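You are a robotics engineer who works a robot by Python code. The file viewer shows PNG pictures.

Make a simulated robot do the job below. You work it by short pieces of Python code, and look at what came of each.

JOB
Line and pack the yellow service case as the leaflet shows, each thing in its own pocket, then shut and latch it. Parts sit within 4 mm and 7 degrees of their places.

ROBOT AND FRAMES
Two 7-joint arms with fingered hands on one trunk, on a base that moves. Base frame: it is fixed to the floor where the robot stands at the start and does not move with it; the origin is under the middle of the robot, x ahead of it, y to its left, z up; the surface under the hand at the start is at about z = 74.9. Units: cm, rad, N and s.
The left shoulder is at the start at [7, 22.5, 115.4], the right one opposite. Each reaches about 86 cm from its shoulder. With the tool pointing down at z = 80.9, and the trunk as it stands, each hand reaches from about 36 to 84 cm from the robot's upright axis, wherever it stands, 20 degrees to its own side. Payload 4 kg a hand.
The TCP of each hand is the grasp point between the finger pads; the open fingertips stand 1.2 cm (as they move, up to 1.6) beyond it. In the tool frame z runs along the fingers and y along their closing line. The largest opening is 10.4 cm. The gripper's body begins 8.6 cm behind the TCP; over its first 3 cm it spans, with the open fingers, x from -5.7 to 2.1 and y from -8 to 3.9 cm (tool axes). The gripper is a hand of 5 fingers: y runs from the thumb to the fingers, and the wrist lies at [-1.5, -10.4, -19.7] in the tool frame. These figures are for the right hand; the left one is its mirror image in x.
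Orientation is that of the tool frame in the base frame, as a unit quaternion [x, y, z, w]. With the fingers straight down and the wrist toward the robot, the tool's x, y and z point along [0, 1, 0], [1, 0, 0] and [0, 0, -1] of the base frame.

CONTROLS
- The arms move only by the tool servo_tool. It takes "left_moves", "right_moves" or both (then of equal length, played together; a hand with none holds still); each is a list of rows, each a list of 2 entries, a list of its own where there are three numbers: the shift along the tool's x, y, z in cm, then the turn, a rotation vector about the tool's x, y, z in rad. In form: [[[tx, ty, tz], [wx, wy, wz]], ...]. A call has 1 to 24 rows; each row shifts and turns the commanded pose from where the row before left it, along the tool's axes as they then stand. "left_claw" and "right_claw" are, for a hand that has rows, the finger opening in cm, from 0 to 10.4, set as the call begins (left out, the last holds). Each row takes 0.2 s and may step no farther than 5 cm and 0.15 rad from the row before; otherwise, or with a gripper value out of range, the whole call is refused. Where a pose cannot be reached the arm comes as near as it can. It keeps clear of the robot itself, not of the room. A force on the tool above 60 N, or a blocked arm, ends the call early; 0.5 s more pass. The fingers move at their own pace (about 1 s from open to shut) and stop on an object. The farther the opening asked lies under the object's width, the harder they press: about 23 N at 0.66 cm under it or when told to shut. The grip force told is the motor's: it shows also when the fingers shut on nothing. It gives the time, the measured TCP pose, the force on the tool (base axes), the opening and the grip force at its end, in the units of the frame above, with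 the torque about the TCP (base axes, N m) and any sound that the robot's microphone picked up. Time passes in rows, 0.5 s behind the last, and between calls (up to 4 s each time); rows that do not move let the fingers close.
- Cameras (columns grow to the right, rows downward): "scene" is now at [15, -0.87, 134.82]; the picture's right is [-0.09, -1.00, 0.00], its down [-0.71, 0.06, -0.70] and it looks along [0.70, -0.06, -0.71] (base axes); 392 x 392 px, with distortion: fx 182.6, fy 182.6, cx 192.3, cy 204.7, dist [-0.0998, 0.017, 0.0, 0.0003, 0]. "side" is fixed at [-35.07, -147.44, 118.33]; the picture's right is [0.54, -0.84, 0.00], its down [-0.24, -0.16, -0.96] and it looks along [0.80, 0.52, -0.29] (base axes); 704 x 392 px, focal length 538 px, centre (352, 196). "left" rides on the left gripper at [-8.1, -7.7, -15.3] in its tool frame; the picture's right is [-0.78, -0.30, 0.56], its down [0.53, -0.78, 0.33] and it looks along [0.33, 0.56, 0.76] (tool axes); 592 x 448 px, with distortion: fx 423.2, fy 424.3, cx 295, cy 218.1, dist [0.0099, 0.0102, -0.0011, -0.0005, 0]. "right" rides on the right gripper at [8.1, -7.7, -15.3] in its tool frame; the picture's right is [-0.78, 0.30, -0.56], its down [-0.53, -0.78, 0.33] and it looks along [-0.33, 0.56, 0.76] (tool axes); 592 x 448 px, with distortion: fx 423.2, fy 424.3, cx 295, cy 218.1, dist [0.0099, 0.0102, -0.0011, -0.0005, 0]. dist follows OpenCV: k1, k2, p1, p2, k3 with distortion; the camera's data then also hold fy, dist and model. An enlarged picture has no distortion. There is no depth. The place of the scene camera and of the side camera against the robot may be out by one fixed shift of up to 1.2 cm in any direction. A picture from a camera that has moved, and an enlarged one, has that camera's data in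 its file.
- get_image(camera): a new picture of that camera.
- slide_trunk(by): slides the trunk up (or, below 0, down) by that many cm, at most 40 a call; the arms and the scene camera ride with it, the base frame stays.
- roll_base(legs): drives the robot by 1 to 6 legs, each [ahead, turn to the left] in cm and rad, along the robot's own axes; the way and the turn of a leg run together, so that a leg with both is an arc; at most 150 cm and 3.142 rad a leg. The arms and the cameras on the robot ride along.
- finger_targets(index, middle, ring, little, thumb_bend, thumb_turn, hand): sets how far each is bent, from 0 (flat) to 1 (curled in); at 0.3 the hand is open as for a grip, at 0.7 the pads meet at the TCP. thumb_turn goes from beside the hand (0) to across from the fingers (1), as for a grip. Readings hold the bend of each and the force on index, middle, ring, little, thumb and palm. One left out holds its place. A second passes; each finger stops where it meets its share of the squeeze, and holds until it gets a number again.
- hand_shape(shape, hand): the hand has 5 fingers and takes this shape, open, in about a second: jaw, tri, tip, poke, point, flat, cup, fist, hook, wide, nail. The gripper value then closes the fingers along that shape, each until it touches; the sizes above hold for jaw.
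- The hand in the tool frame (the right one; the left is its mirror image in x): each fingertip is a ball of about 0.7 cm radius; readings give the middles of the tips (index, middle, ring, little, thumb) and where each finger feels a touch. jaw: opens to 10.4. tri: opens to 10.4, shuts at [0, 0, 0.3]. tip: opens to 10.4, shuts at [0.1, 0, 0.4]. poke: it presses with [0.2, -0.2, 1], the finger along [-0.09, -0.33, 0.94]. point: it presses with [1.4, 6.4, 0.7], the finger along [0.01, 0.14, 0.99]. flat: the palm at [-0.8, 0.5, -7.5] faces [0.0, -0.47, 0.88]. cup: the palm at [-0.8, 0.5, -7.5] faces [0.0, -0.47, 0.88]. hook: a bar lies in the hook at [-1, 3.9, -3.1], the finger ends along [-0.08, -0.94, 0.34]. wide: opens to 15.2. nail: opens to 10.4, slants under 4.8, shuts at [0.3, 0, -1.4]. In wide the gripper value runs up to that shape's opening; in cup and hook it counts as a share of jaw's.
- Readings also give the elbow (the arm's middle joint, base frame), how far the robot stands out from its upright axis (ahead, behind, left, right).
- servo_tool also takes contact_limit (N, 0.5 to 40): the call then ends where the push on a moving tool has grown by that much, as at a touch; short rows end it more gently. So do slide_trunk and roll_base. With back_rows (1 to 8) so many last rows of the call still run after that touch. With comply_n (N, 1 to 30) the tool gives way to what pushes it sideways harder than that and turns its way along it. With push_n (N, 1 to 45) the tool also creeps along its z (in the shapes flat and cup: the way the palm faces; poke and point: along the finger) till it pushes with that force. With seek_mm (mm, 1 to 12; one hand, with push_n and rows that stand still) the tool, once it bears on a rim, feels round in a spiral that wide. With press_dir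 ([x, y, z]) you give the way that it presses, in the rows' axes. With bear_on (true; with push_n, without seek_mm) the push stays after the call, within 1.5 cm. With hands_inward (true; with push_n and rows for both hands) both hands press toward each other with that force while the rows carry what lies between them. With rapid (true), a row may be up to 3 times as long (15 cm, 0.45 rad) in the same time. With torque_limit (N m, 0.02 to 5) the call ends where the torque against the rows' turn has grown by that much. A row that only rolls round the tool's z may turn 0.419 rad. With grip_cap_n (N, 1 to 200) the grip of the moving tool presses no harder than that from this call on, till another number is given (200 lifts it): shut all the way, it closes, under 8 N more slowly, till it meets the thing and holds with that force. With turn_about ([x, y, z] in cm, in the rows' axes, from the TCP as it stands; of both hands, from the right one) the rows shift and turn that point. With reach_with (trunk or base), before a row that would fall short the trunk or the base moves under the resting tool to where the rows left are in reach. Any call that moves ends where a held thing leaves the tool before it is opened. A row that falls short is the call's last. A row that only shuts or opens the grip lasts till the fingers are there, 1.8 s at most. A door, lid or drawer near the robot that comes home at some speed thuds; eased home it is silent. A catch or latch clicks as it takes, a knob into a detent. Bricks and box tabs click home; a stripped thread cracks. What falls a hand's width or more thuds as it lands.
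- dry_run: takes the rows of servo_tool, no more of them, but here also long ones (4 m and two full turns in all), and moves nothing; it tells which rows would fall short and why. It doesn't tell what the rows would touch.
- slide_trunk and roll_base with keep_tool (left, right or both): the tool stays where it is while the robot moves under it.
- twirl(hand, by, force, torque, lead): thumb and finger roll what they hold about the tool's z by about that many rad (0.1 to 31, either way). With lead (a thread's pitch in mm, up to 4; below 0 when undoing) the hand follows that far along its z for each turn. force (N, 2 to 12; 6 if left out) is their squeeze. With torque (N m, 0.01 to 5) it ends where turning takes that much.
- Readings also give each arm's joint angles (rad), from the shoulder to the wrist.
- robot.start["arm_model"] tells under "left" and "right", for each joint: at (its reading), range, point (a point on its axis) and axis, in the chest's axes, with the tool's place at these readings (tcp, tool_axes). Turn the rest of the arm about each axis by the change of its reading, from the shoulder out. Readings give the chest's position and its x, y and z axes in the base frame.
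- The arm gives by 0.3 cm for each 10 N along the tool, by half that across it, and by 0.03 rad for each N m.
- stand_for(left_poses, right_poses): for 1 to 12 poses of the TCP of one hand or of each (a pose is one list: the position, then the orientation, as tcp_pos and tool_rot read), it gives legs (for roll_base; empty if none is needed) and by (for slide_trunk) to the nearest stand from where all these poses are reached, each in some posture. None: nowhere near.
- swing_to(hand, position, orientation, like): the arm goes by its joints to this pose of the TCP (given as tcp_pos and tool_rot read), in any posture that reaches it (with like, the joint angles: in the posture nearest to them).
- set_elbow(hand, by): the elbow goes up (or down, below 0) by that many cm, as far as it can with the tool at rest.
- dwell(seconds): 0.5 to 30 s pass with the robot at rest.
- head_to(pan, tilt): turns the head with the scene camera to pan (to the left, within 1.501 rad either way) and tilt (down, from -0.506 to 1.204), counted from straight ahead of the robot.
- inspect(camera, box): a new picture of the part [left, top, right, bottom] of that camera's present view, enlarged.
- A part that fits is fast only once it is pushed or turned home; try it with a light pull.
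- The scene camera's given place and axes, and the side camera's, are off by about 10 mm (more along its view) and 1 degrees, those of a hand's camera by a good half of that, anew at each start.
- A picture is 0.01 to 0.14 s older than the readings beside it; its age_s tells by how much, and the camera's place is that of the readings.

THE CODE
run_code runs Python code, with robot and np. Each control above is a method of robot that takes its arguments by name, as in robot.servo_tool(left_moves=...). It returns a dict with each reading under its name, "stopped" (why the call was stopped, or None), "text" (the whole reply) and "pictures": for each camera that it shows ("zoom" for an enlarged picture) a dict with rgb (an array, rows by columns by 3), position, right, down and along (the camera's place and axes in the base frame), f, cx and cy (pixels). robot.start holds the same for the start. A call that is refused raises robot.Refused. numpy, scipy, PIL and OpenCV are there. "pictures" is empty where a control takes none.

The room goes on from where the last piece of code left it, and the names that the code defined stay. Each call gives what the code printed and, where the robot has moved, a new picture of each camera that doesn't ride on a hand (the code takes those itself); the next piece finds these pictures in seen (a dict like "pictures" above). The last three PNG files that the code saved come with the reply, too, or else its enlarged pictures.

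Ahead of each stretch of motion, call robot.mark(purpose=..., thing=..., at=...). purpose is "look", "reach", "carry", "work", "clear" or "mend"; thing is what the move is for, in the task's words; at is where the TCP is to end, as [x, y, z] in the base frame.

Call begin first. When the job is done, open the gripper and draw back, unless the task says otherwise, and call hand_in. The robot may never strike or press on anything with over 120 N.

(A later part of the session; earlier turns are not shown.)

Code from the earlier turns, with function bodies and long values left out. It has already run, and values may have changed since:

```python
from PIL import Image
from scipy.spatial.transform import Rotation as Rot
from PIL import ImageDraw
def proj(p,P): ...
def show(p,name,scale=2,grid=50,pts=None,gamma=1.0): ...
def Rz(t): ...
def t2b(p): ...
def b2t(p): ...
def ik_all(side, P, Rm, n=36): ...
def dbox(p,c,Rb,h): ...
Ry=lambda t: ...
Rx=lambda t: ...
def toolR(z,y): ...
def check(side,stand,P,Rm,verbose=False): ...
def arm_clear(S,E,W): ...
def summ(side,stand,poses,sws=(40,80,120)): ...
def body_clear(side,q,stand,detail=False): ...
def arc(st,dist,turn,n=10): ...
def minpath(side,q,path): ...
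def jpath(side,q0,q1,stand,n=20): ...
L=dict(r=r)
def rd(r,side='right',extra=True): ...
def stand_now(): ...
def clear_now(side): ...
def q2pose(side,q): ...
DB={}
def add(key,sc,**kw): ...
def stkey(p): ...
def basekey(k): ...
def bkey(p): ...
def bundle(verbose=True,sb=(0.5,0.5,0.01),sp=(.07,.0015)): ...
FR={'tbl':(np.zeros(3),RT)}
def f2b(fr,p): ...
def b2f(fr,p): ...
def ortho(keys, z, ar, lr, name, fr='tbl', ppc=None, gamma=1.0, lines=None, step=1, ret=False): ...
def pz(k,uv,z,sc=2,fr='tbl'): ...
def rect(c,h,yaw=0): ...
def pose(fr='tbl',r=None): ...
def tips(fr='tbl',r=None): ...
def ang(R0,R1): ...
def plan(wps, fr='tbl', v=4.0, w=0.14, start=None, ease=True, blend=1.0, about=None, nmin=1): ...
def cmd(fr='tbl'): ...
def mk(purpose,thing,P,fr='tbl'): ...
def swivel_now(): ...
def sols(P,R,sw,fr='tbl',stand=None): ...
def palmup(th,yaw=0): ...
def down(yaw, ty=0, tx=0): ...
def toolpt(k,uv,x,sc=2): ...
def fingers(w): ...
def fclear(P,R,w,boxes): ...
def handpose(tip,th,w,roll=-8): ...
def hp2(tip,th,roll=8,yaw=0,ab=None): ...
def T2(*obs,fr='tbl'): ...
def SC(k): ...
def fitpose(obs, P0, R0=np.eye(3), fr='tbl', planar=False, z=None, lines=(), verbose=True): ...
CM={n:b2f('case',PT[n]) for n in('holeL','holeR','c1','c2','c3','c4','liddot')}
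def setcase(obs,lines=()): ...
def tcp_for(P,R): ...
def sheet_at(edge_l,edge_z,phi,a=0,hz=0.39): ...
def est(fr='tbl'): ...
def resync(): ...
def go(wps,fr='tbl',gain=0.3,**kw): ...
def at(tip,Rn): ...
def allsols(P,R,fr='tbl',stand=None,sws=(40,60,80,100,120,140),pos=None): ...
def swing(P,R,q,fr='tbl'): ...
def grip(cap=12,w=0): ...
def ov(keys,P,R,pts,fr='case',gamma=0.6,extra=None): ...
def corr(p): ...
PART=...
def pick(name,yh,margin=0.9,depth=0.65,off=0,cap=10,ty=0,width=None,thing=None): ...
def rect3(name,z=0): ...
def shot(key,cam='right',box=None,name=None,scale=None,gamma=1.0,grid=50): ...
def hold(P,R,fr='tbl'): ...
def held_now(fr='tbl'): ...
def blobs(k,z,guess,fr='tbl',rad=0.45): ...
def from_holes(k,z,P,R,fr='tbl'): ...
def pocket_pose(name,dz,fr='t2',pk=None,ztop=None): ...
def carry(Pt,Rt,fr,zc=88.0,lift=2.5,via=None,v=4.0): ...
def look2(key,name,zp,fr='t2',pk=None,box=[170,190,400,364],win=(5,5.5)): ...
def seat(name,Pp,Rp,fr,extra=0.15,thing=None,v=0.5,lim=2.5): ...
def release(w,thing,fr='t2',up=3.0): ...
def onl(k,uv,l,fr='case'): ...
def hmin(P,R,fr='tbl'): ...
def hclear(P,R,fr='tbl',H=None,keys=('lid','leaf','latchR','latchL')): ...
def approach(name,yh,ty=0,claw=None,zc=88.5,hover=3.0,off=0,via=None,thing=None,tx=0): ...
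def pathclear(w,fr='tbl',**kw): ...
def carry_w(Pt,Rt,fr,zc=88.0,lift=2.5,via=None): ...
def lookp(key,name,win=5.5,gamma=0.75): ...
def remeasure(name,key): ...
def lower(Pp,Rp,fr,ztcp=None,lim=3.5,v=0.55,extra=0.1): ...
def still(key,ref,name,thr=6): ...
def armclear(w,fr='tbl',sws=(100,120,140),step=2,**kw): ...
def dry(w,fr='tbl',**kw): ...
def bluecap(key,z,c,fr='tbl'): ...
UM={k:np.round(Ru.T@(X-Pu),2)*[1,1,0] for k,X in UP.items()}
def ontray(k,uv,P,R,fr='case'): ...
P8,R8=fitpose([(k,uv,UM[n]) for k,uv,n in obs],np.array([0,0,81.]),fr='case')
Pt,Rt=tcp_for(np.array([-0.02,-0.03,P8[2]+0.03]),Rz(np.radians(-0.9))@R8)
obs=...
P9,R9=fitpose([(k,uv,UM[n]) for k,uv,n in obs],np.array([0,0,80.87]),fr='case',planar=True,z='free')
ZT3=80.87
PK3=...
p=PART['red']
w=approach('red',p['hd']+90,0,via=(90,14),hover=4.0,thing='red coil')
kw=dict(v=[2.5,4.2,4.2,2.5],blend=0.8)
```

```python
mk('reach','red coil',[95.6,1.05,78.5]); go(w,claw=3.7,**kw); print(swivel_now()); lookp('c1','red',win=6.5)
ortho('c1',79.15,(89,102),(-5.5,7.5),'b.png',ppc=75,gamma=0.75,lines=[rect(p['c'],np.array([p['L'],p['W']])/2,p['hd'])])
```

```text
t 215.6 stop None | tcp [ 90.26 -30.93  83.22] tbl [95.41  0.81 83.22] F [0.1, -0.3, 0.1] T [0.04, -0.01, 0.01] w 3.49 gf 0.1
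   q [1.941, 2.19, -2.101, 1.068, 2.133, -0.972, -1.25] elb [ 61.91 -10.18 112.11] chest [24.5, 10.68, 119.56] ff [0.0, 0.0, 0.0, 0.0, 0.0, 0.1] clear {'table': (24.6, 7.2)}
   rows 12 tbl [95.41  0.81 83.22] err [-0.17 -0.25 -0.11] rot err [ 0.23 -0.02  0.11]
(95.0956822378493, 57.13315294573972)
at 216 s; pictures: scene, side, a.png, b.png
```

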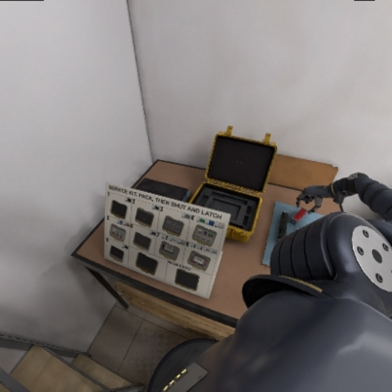

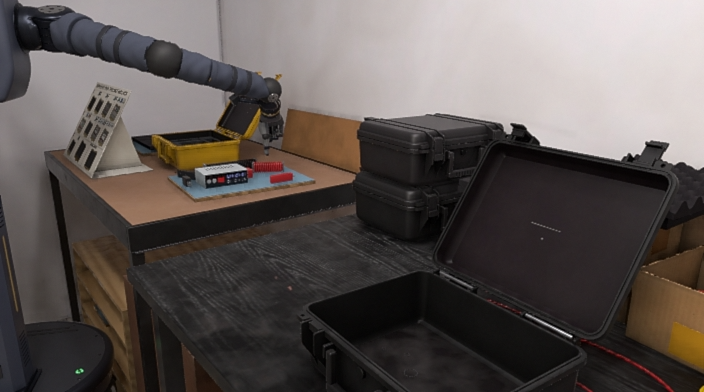

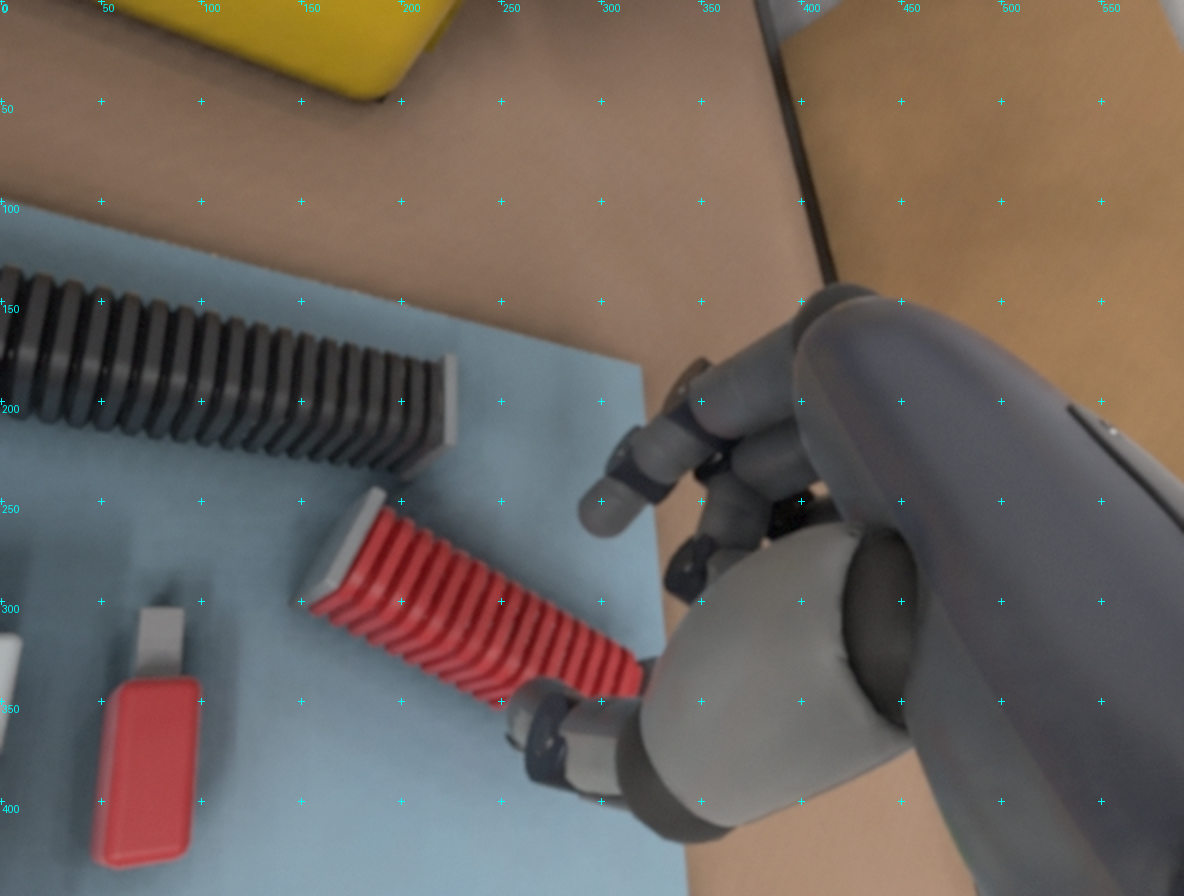

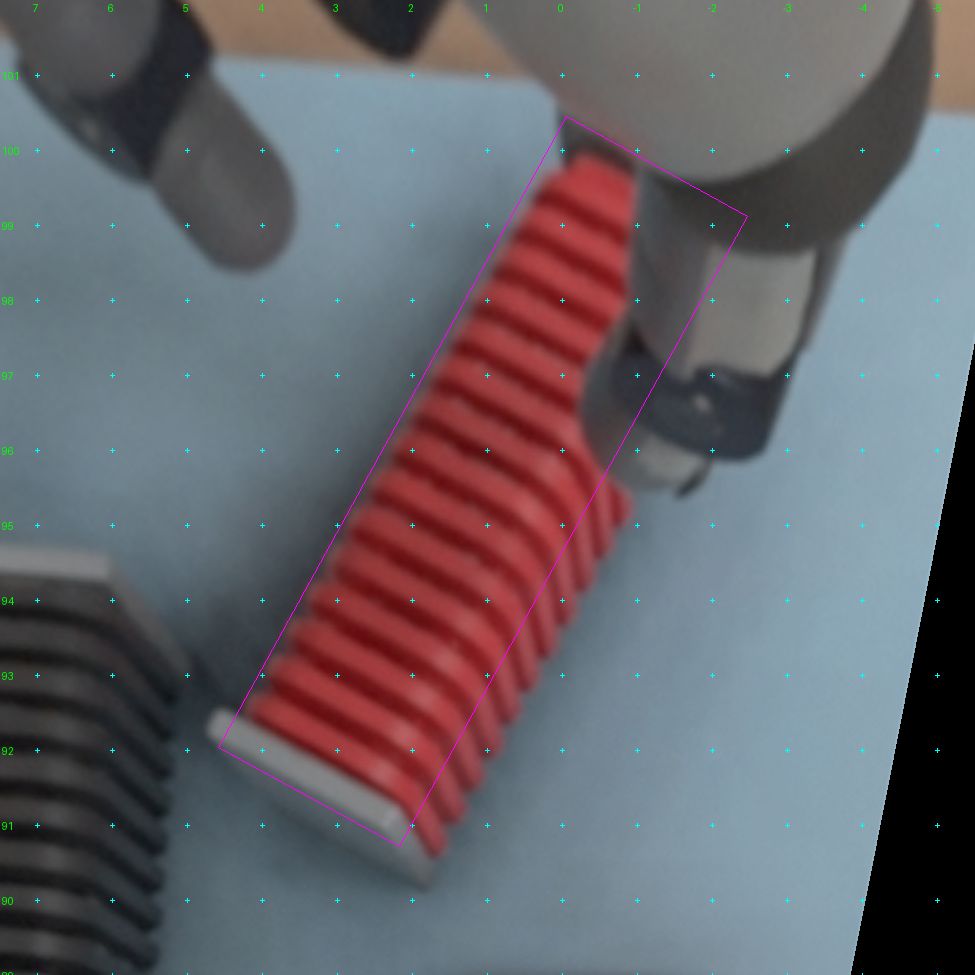

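```python
p=PART['red']; p['c']=(95.72,1.2); p['W']=2.7; p['top']=79.15
assert still('c2','c1','red')
ok=pick('red',p['hd']+90,margin=1.0,depth=0.9,cap=12,thing='red coil')
if ok:
    shot('c3'); ortho('c3',79.15,(89,102),(-5.5,7.5),'b.png',ppc=75,gamma=0.75,lines=[rect(p['c'],np.array([p['L'],p['W']])/2,p['hd'])])
    ZC=ZT3-1.34+3.37
    Pp=np.array([*PK3['red'][:2],ZC+2.1]); Rp=Rz(np.radians(-90)); Pt,Rt=tcp_for(Pp,Rp); print(Pt,Rt)
    w=carry_w(Pt,Rt,'t3',lift=5,via=(88,15),zc=89); kw=dict(v=[1.5,4,4,2.2],blend=0.8); print(pathclear(w,**kw)); armclear(w,sws=(20,40,60,100,120),step=3,**kw); dry(w,**kw)
```

```text
still? 0.999
t 218.0 stop None | tcp [ 90.67 -30.63  78.54] tbl [95.7   1.23 78.54] F [0.5, -0.4, 0.8] T [-0.03, -0.03, 0.01] w 3.49 gf 0.1
   rows 6 tbl [95.7   1.23 78.54] err [-0.02  0.03 -0.04] rot err [ 0.22 -0.13 -0.04]
t 219.3 stop None | tcp [ 90.63 -30.65  78.52] tbl [95.67  1.19 78.52] F [0.3, 0.4, -0.9] T [0.0, 0.03, 0.0] w 2.0 gf 12.2
   q [2.112, 2.175, -2.267, 0.956, 2.133, -0.944, -1.333] elb [ 62.88  -8.74 109.54] chest [24.53, 10.67, 119.55] ff [11.1, 0.0, 0.0, 0.0, 11.1, 0.0] clear {'table': (19.9, 2.5)}
   right_touch [[0.01, 1.27, 0.37], None, None, None, [-0.03, -1.52, 0.29]]
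   tips [[0.04, 1.7, 0.42], [-0.89, -0.49, -5.19], [-2.47, -0.62, -5.99], [-3.63, -0.7, -6.56], [-0.06, -2.03, 0.29]]
[-0.51  9.9  84.42] [[-1.  0.  0.]
 [ 0.  1.  0.]
 [-0.  0. -1.]]
(18, {'lid': (6.5, 5), 'leaf': (9.8, 6), 'latchR': (16.1, 4), 'latchL': (18.6, 4)})
   ([96.0, 1.0, 79.0], {20: (16.9, -1.35), 40: (19.0, -1.27), 60: (19.9, -1.25), 100: (19.9, -1.37), 120: (19.9, -1.53)})
   ([96.0, 1.0, 82.0], {20: (17.4, -1.27), 40: (19.7, -1.19), 60: (21.9, -1.17), 100: (23.1, -1.29), 120: (23.2, -1.47)})
   ([92.0, 8.0, 86.0], {20: (14.8, -1.1), 40: (18.0, -1.01), 60: (22.3, -0.96), 100: (23.4, -1.09), 120: (23.4, -1.32)})
   ([88.0, 18.0, 89.0], {20: (12.9, -0.92), 40: (16.7, -0.81), 60: (20.9, -0.75), 100: (20.9, -0.85), 120: (20.9, -1.09)})
   ([87.0, 30.0, 89.0], {20: (12.0, -0.79), 40: (16.4, -0.65), 60: (18.4, -0.57), 100: (18.4, -0.6), 120: (18.4, -0.83)})
   ([86.0, 41.0, 88.0], {20: (6.7, -0.7), 40: (10.6, -0.56), 60: (13.7, -0.46), 100: (17.5, -0.45), 120: (18.4, -0.64)})
   ([85.0, 44.0, 84.0], {20: (5.8, -0.76), 40: (9.0, -0.61), 60: (11.8, -0.51), 100: (15.5, -0.47)})
   ([85.0, 44.0, 84.0], {20: (5.8, -0.76), 40: (9.0, -0.61), 60: (11.8, -0.51), 100: (15.5, -0.47)})
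18 every row is in reach
right fingertips at the last pose, as now bent (base frame): [[95.8, 14.6, 84.1], [95.8, 12.3, 89.7], [97.2, 11.4, 90.5], [98.1, 10.9, 91.1], [94.4, 11.2, 84.2]]
at 219 s; pictures: scene, side, b.png
```

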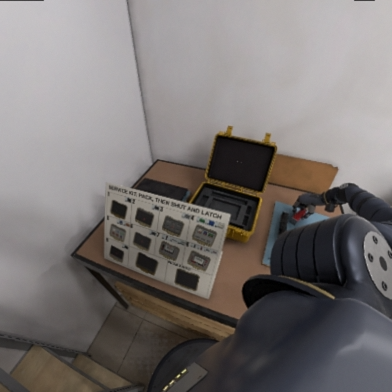

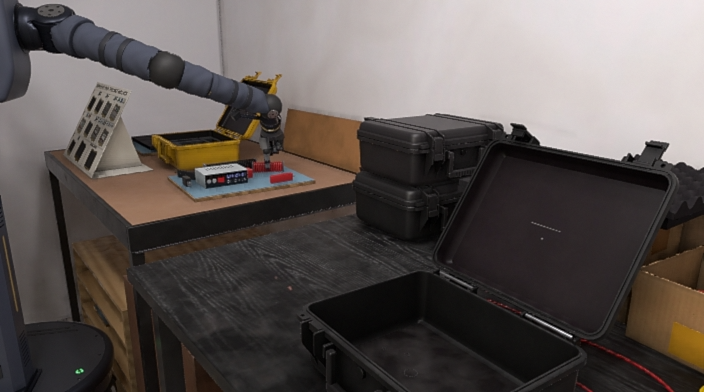

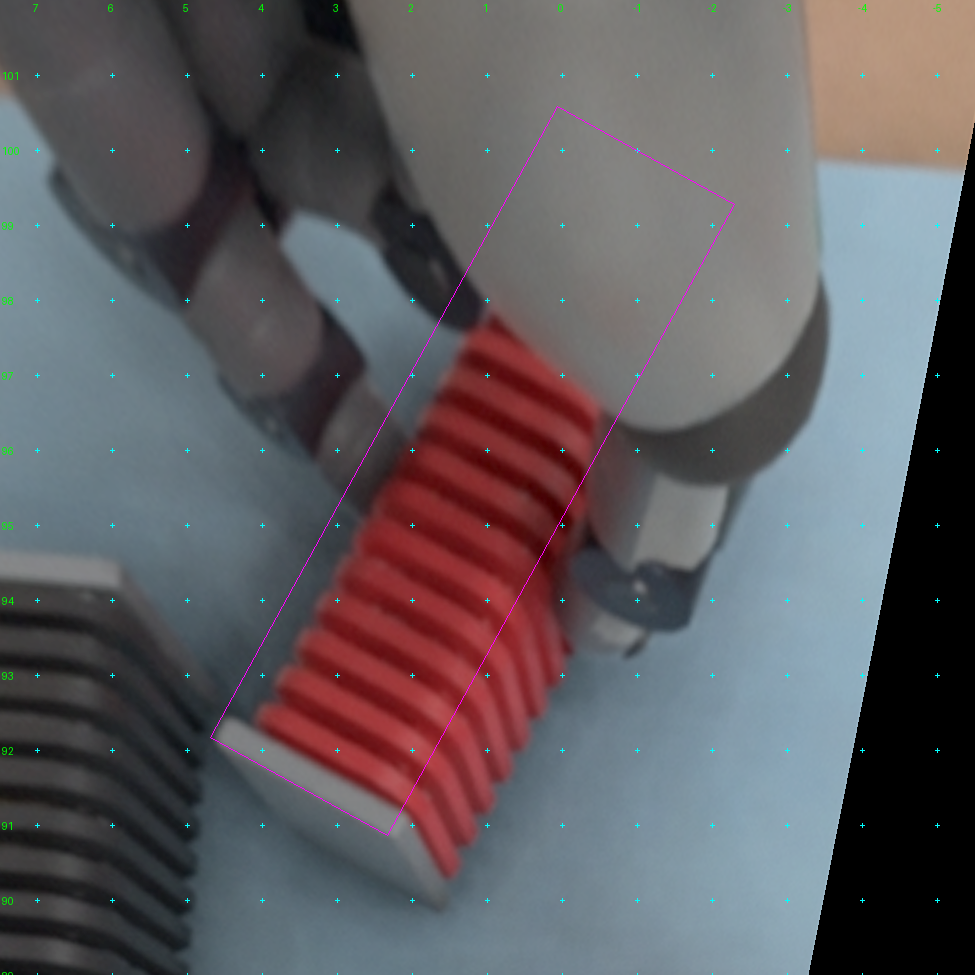

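```python
mk('carry','red coil',Pt-[0,0,2.1],'t3'); go(w,**kw); print(swivel_now())
def box3(Lg,W,H): return np.array([[a*W/2,l*Lg/2,z] for z in (0,-H) for a,l in[(1,1),(1,-1),(-1,-1),(-1,1)]])
def look3(key,name,H,fr='t3',pk=None,zp=None,hbox=None,sbox=[175,160,265,250],dbox_=[140,110,240,166],gamma=0.55):
    shot(key,box=hbox); shot(key+'s','scene',box=sbox); shot(key+'d','side',box=dbox_); P,R=held_now(fr); p=PART[name]; q=(pk or PK3)[name]
    X=P+box3(p['L'],p['W'],H)@R.T; Y=np.array([[*c,zp or ZT3] for c in rect(q,np.array(q[2:4])/2)[:4]])
    for k,n in zip((key,key+'s',key+'d'),'abc'):
        s=SC(k); show(DB[k],n+'.png',s,gamma=gamma,grid=0); im=Image.open(n+'.png'); d=ImageDraw.Draw(im); c=corr(DB[k])
        U=(proj(c,f2b(fr,X))+.5)*s; V=(proj(c,f2b(fr,Y))+.5)*s
        for u in U: d.ellipse([u[0]-3,u[1]-3,u[0]+3,u[1]+3],outline=(255,0,255))
        for u in V: d.line([u[0]-5,u[1],u[0]+5,u[1]],fill=(0,255,0)); d.line([u[0],u[1]-5,u[0],u[1]+5],fill=(0,255,0))
        im.save(n+'.png')
    print('held',P,np.degrees(Rot.from_matrix(R).as_rotvec()))
look3('c4','red',3.37)
```

```text
t 223.4 stop None | tcp [95.18 12.89 84.56] tbl [85.49 43.77 84.56] F [-0.2, 0.1, -0.6] T [-0.03, -0.02, 0.0] w 2.05 gf 12.3
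   q [1.501, 1.45, -1.972, 1.52, 1.939, -0.496, -0.531] elb [ 75.     7.66 118.33] chest [24.52, 10.68, 119.56] ff [12.3, 0.1, 0.1, 0.0, 12.3, 0.0] clear {'leaf': (16.2, 9.9), 'lid': (16.9, 9.2), 'table': (26.0, 8.6), 'case': (17.5, 0.1), 'stack': (25.4, 5.1)}
   right_touch [[0.11, 1.3, 0.39], None, None, None, [-0.02, -1.4, 0.31]]
   rows 18 tbl [85.49 43.77 84.56] err [ 0.09 -0.03  0.14] rot err [ 0.12  0.27 -0.51]
(110.39541318566779, 49.162077738373114)
held [-0.47  9.89 85.04] [ -0.04   0.09 -90.15]
at 223 s; pictures: scene, side, a.png, b.png, c.png
```

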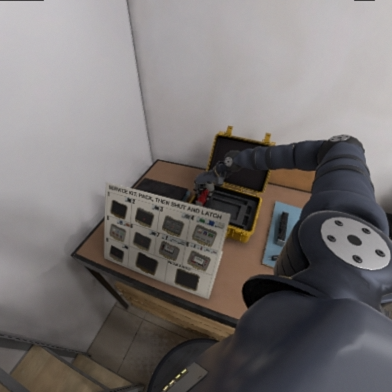

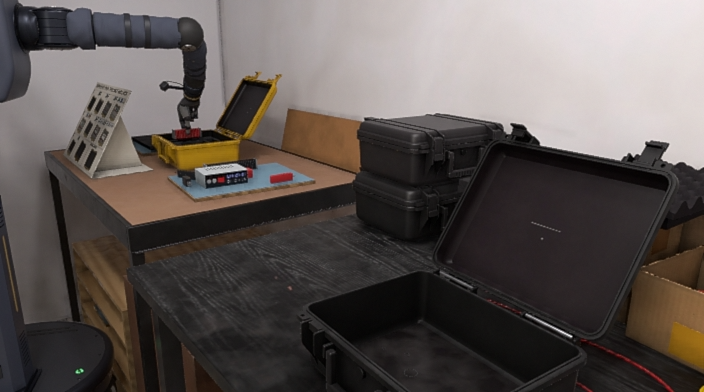

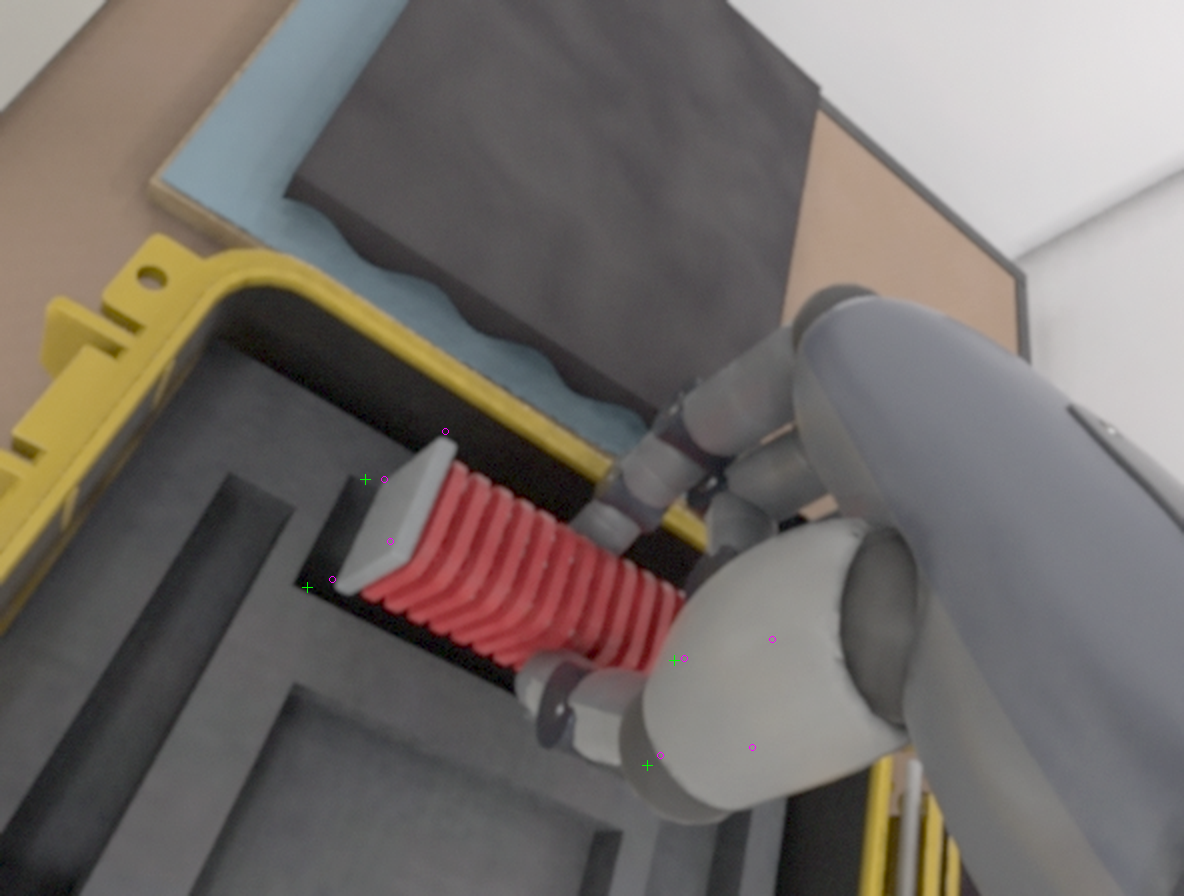

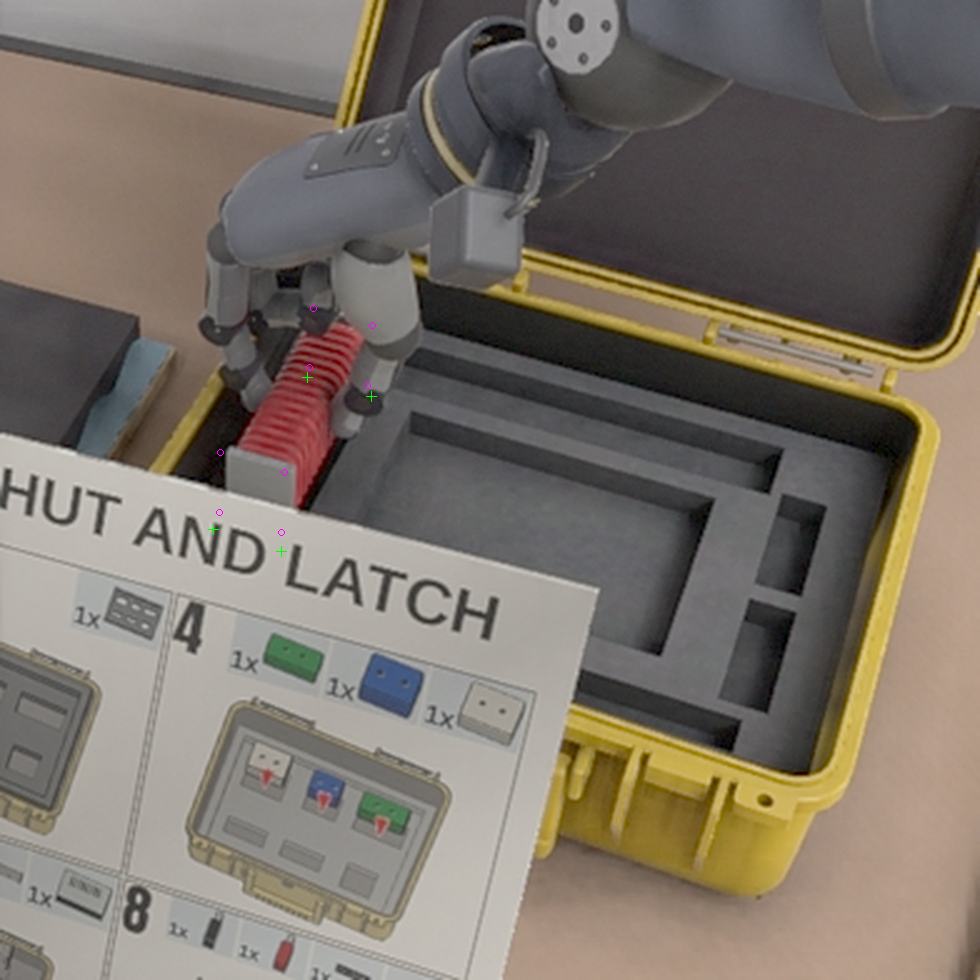

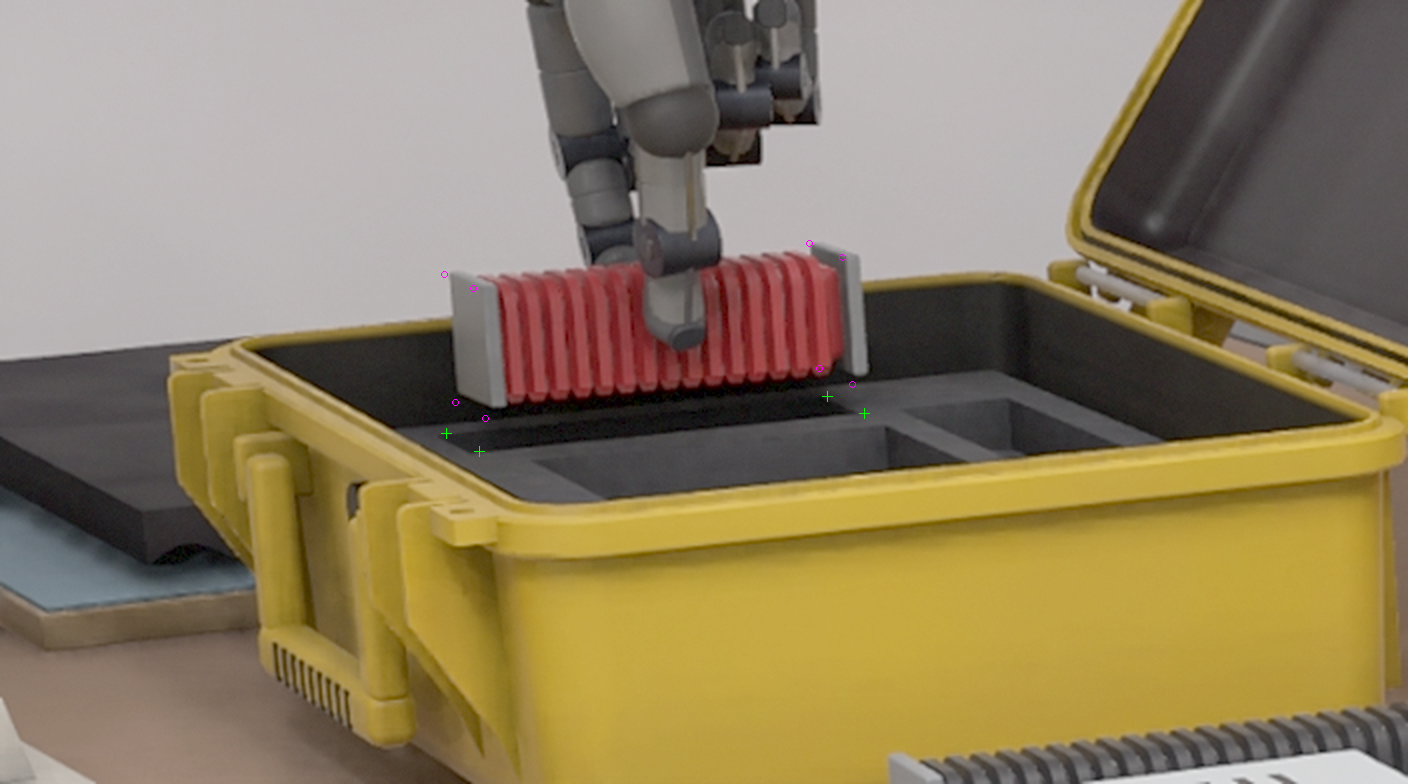

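```python
W,Lg,H=2.66,9.62,3.3
c=lambda sx,sy,z:(sx*W/2,sy*Lg/2,-z*H)
obs=[('c4',(445,436),c(-1,-1,0)),('c4',(393,553),c(1,-1,0)),('c4',(334,589),c(1,-1,1)),('c4',(385,483),c(-1,-1,1)),
('c4d',(449,271),c(-1,-1,0)),('c4d',(485,281),c(1,-1,0)),('c4d',(456,390),c(-1,-1,1)),('c4d',(493,406),c(1,-1,1)),('c4d',(861,253),c(1,1,0)),('c4d',(868,374),c(1,1,1)),('c4d',(823,241),c(-1,1,0)),
('c4s',(227,453),c(-1,-1,0)),('c4s',(295,467),c(1,-1,0))]
P,R=held_now('t3'); Pc4,Rc4=fitpose(obs,P,R,fr='t3'); print(np.degrees(Rot.from_matrix(Rc4@Rz(np.pi/2)).as_rotvec()),'bottom centre',Pc4+Rc4@[0,0,-H])
for k,uv in [('c4',(352,474)),('c4',(294,583)),('c4',(295,682)),('c4',(624,830)),('c4',(230,472)),('c4',(294,509)),('c4',(216,337)),('c4d',(470,449)),('c4d',(858,412)),('c4d',(533,459)),('c4d',(885,426)),('c4s',(410,410)),('c4s',(718,501)),('c4s',(663,654))]: print(k,uv,pz(k,uv,ZT3,SC(k),'t3'))
print(pz('c4',(151,276),83.4,2,'case'),CM['holeL'])
ortho('c4',ZT3,(-11,6),(-1,14),'a.png','t3',gamma=0.55,lines=[rect(q,np.array(q[2:4])/2) for q in PK3.values()])
```

```text
fit [-0.34  9.58 85.23] rot [ -0.48   0.46 -90.57] res [ 2.45  3.17  0.79  0.34  0.54 -0.09  1.49  2.92  1.39 -2.18 -2.38 -0.1   3.01  1.51 -1.26  1.25 -4.86  0.   -4.22  1.79 -1.72 -0.75  0.78 -1.98 -1.31  0.5 ]
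[-0.01  0.6  -0.57] bottom centre [-0.37  9.58 81.93]
c4 (352, 474) [-5.89 11.34 80.87]
c4 (294, 583) [-5.85  8.35 80.87]
c4 (295, 682) [-4.82  6.48 80.87]
c4 (624, 830) [ 4.32  6.68 80.87]
c4 (230, 472) [-8.26  9.89 80.87]
c4 (294, 509) [-6.66  9.86 80.87]
c4 (216, 337) [-10.15  12.61  80.87]
c4d (470, 449) [-5.64  8.92 80.87]
c4d (858, 412) [ 4.48  8.74 80.87]
c4d (533, 459) [-4.68  6.65 80.87]
c4d (885, 426) [ 4.41  6.36 80.87]
c4s (410, 410) [ 4.42  6.57 80.87]
c4s (718, 501) [ 4.48 -6.83 80.87]
c4s (663, 654) [-4.46 -6.89 80.87]
[-11.63  11.58  83.4 ] [-11.55  11.82  83.31]
at 223 s; pictures: a.png
```

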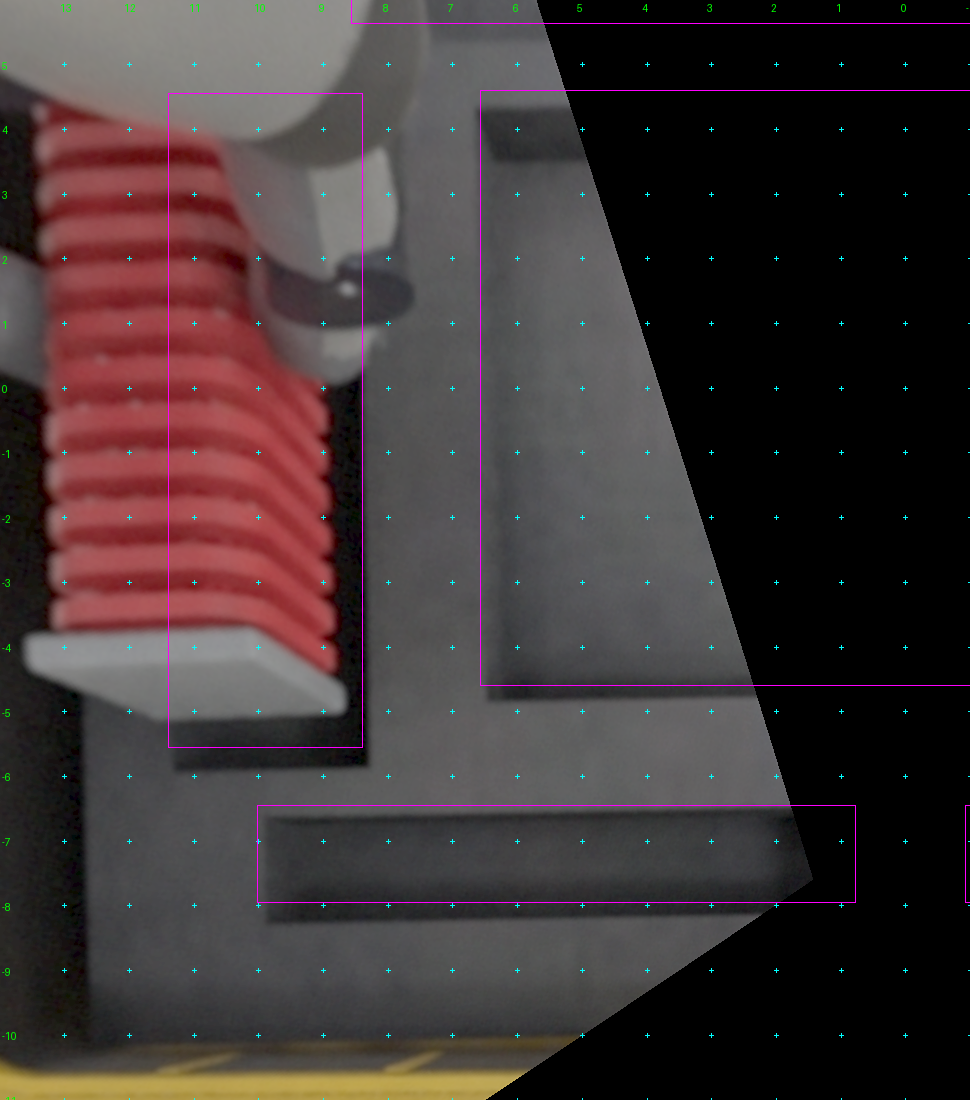

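```python
P,R=est('t3'); Pn=P+[-0.3,0.16,0]
r=go([(Pn-[0,0,0.5],R),(Pn-[0,0,2.45],R)],fr='t3',v=[0.4,0.5],contact_limit=3,blend=0.3); print('went down',P[2]-est('t3')[0][2])
hold(Pc4+[-0.3,0.16,est('t3')[0][2]-P[2]],Rc4,'t3'); look3('c5','red',3.3)
```

```text
t 225.0 stop stopped in row 5 (right hand): the force on the tool changed by as much as was asked; the commanded pose now lies on the row's line, as far along as the tool got | tcp [94.83 13.23 83.47] tbl [85.05 43.98 83.47] F [0.5, 0.0, -0.3] T [-0.01, -0.05, 0.02] w 2.05 gf 12.0
   q [1.489, 1.426, -2.005, 1.508, 1.962, -0.452, -0.546] elb [ 75.22   8.61 118.44] chest [24.45, 10.73, 119.84] ff [12.2, 0.0, 0.1, 0.0, 12.1, 0.0] clear {'leaf': (15.7, 9.6), 'lid': (16.6, 8.9), 'table': (24.9, 7.5), 'case': (16.4, -1.0), 'stack': (24.4, 4.1)}
   right_touch [[0.23, 1.3, 0.44], None, None, None, [0.11, -1.37, 0.31]]
   rows 7 t3 [-0.88 10.05 83.47] err [-0.09 -0.    1.46] rot err [ 0.09  0.08 -0.24]
went down 0.9906000000000006
held [-0.64  9.74 84.24] [ -0.48   0.46 -90.57]
at 225 s; pictures: scene, side, a.png, b.png, c.png
```

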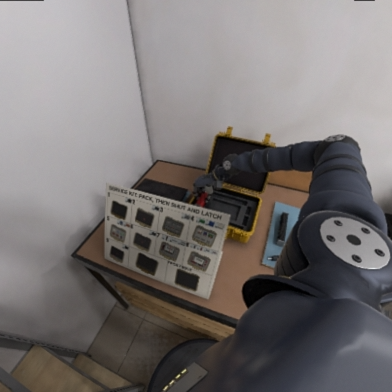

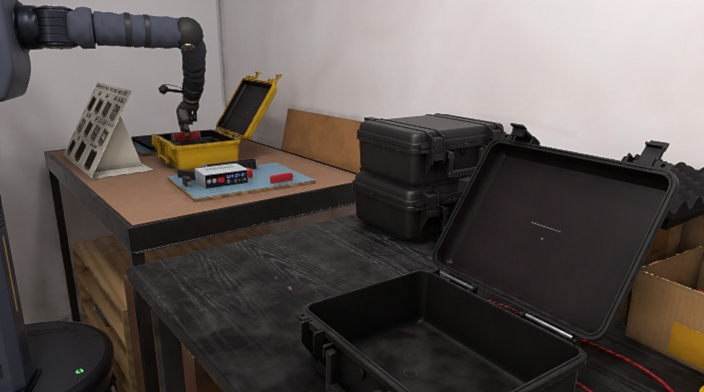

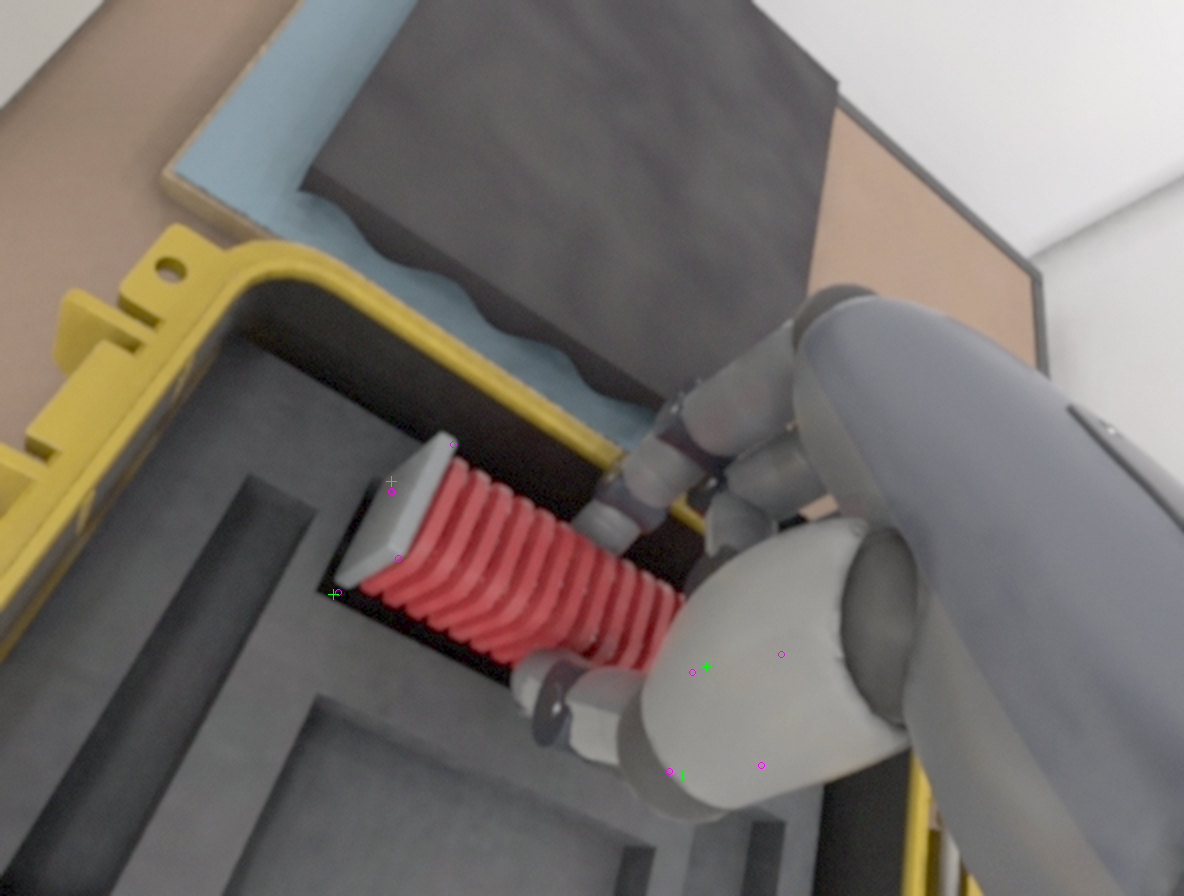

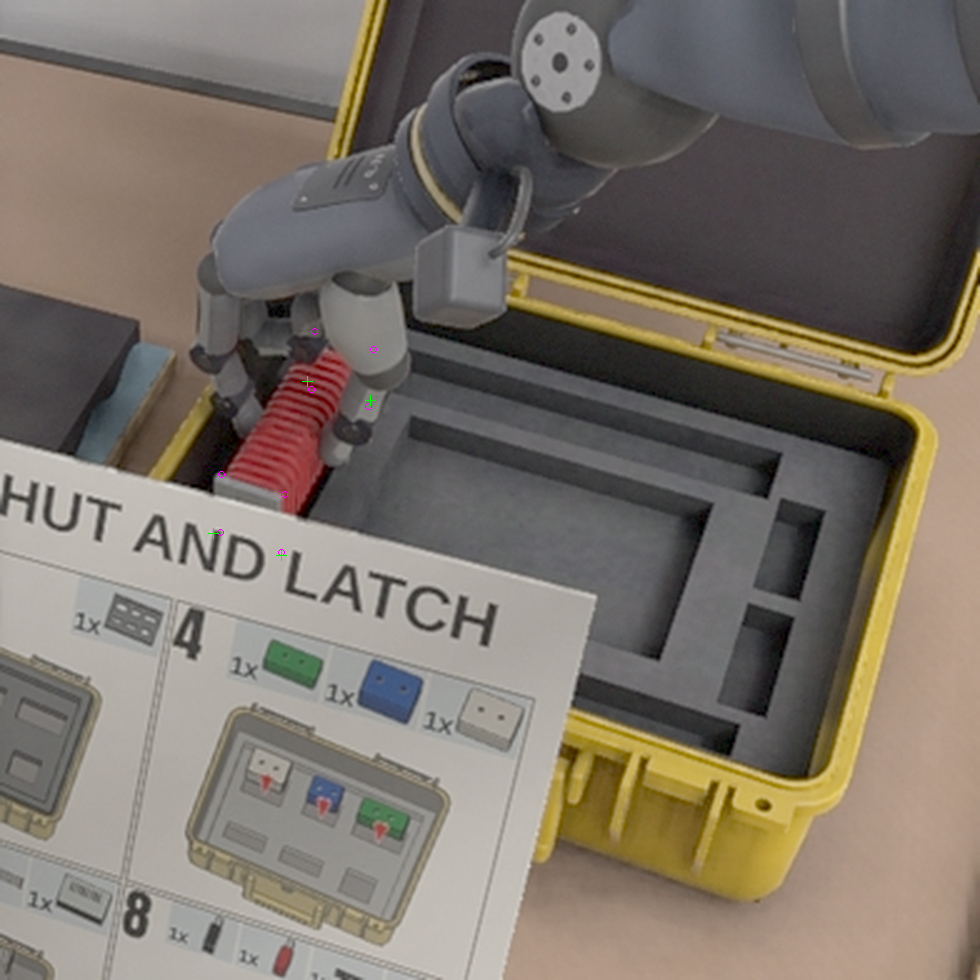

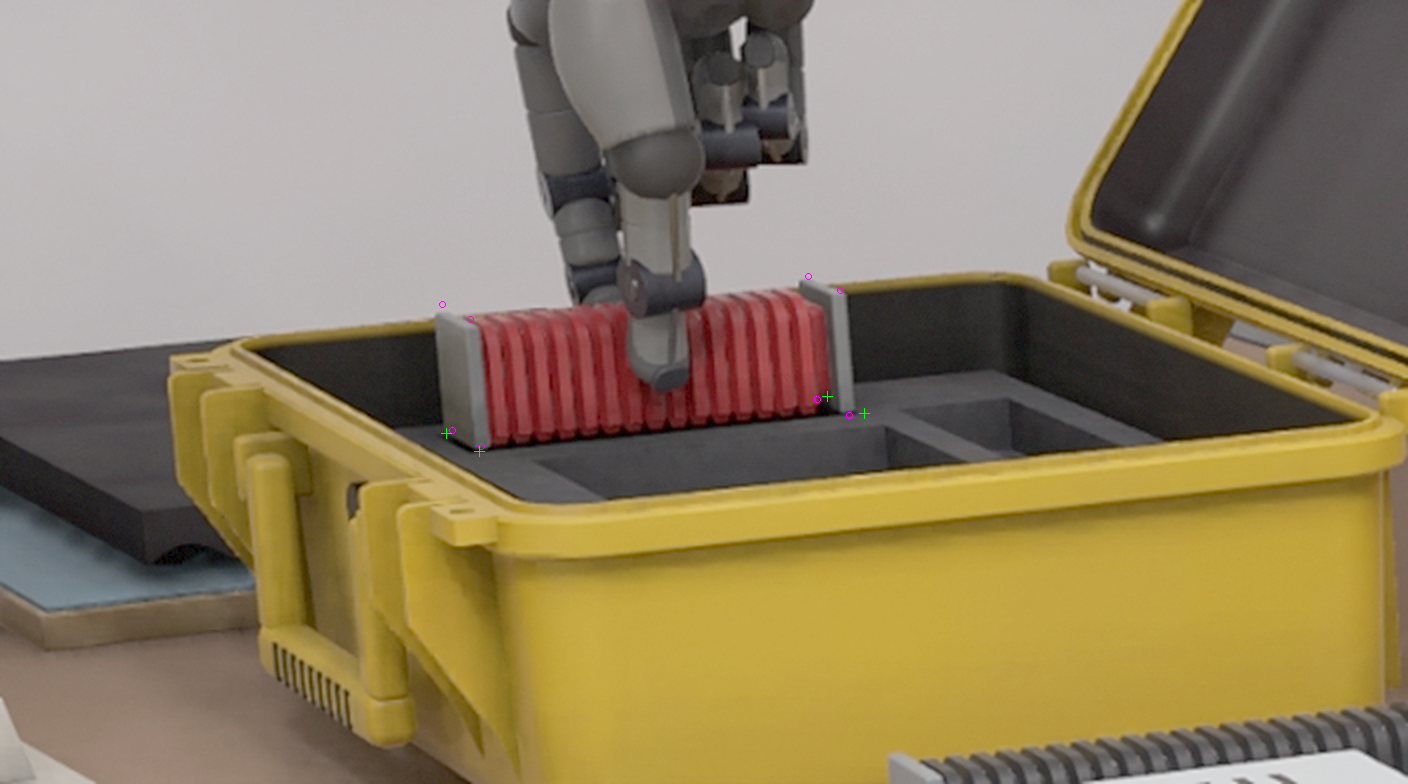

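```python
shot('c6',box=[130,190,360,364]); ortho('c6',ZT3,(-8,4),(6,15),'a.png','t3',gamma=0.55,ppc=90,lines=[rect(q,np.array(q[2:4])/2) for q in PK3.values()])
ortho('c6',84.15,(-8,4),(6,15),'b.png','t3',gamma=0.55,ppc=90)
shot('c6d','side',box=[168,126,206,147],name='c.png',gamma=0.5,grid=0); print(L['r']['right_ft_torque'],L['r']['right_contact_force'])
```

```text
[-0.01, -0.05, 0.02] [0.5, 0.0, -0.3]
at 225 s; pictures: a.png, b.png, c.png
```

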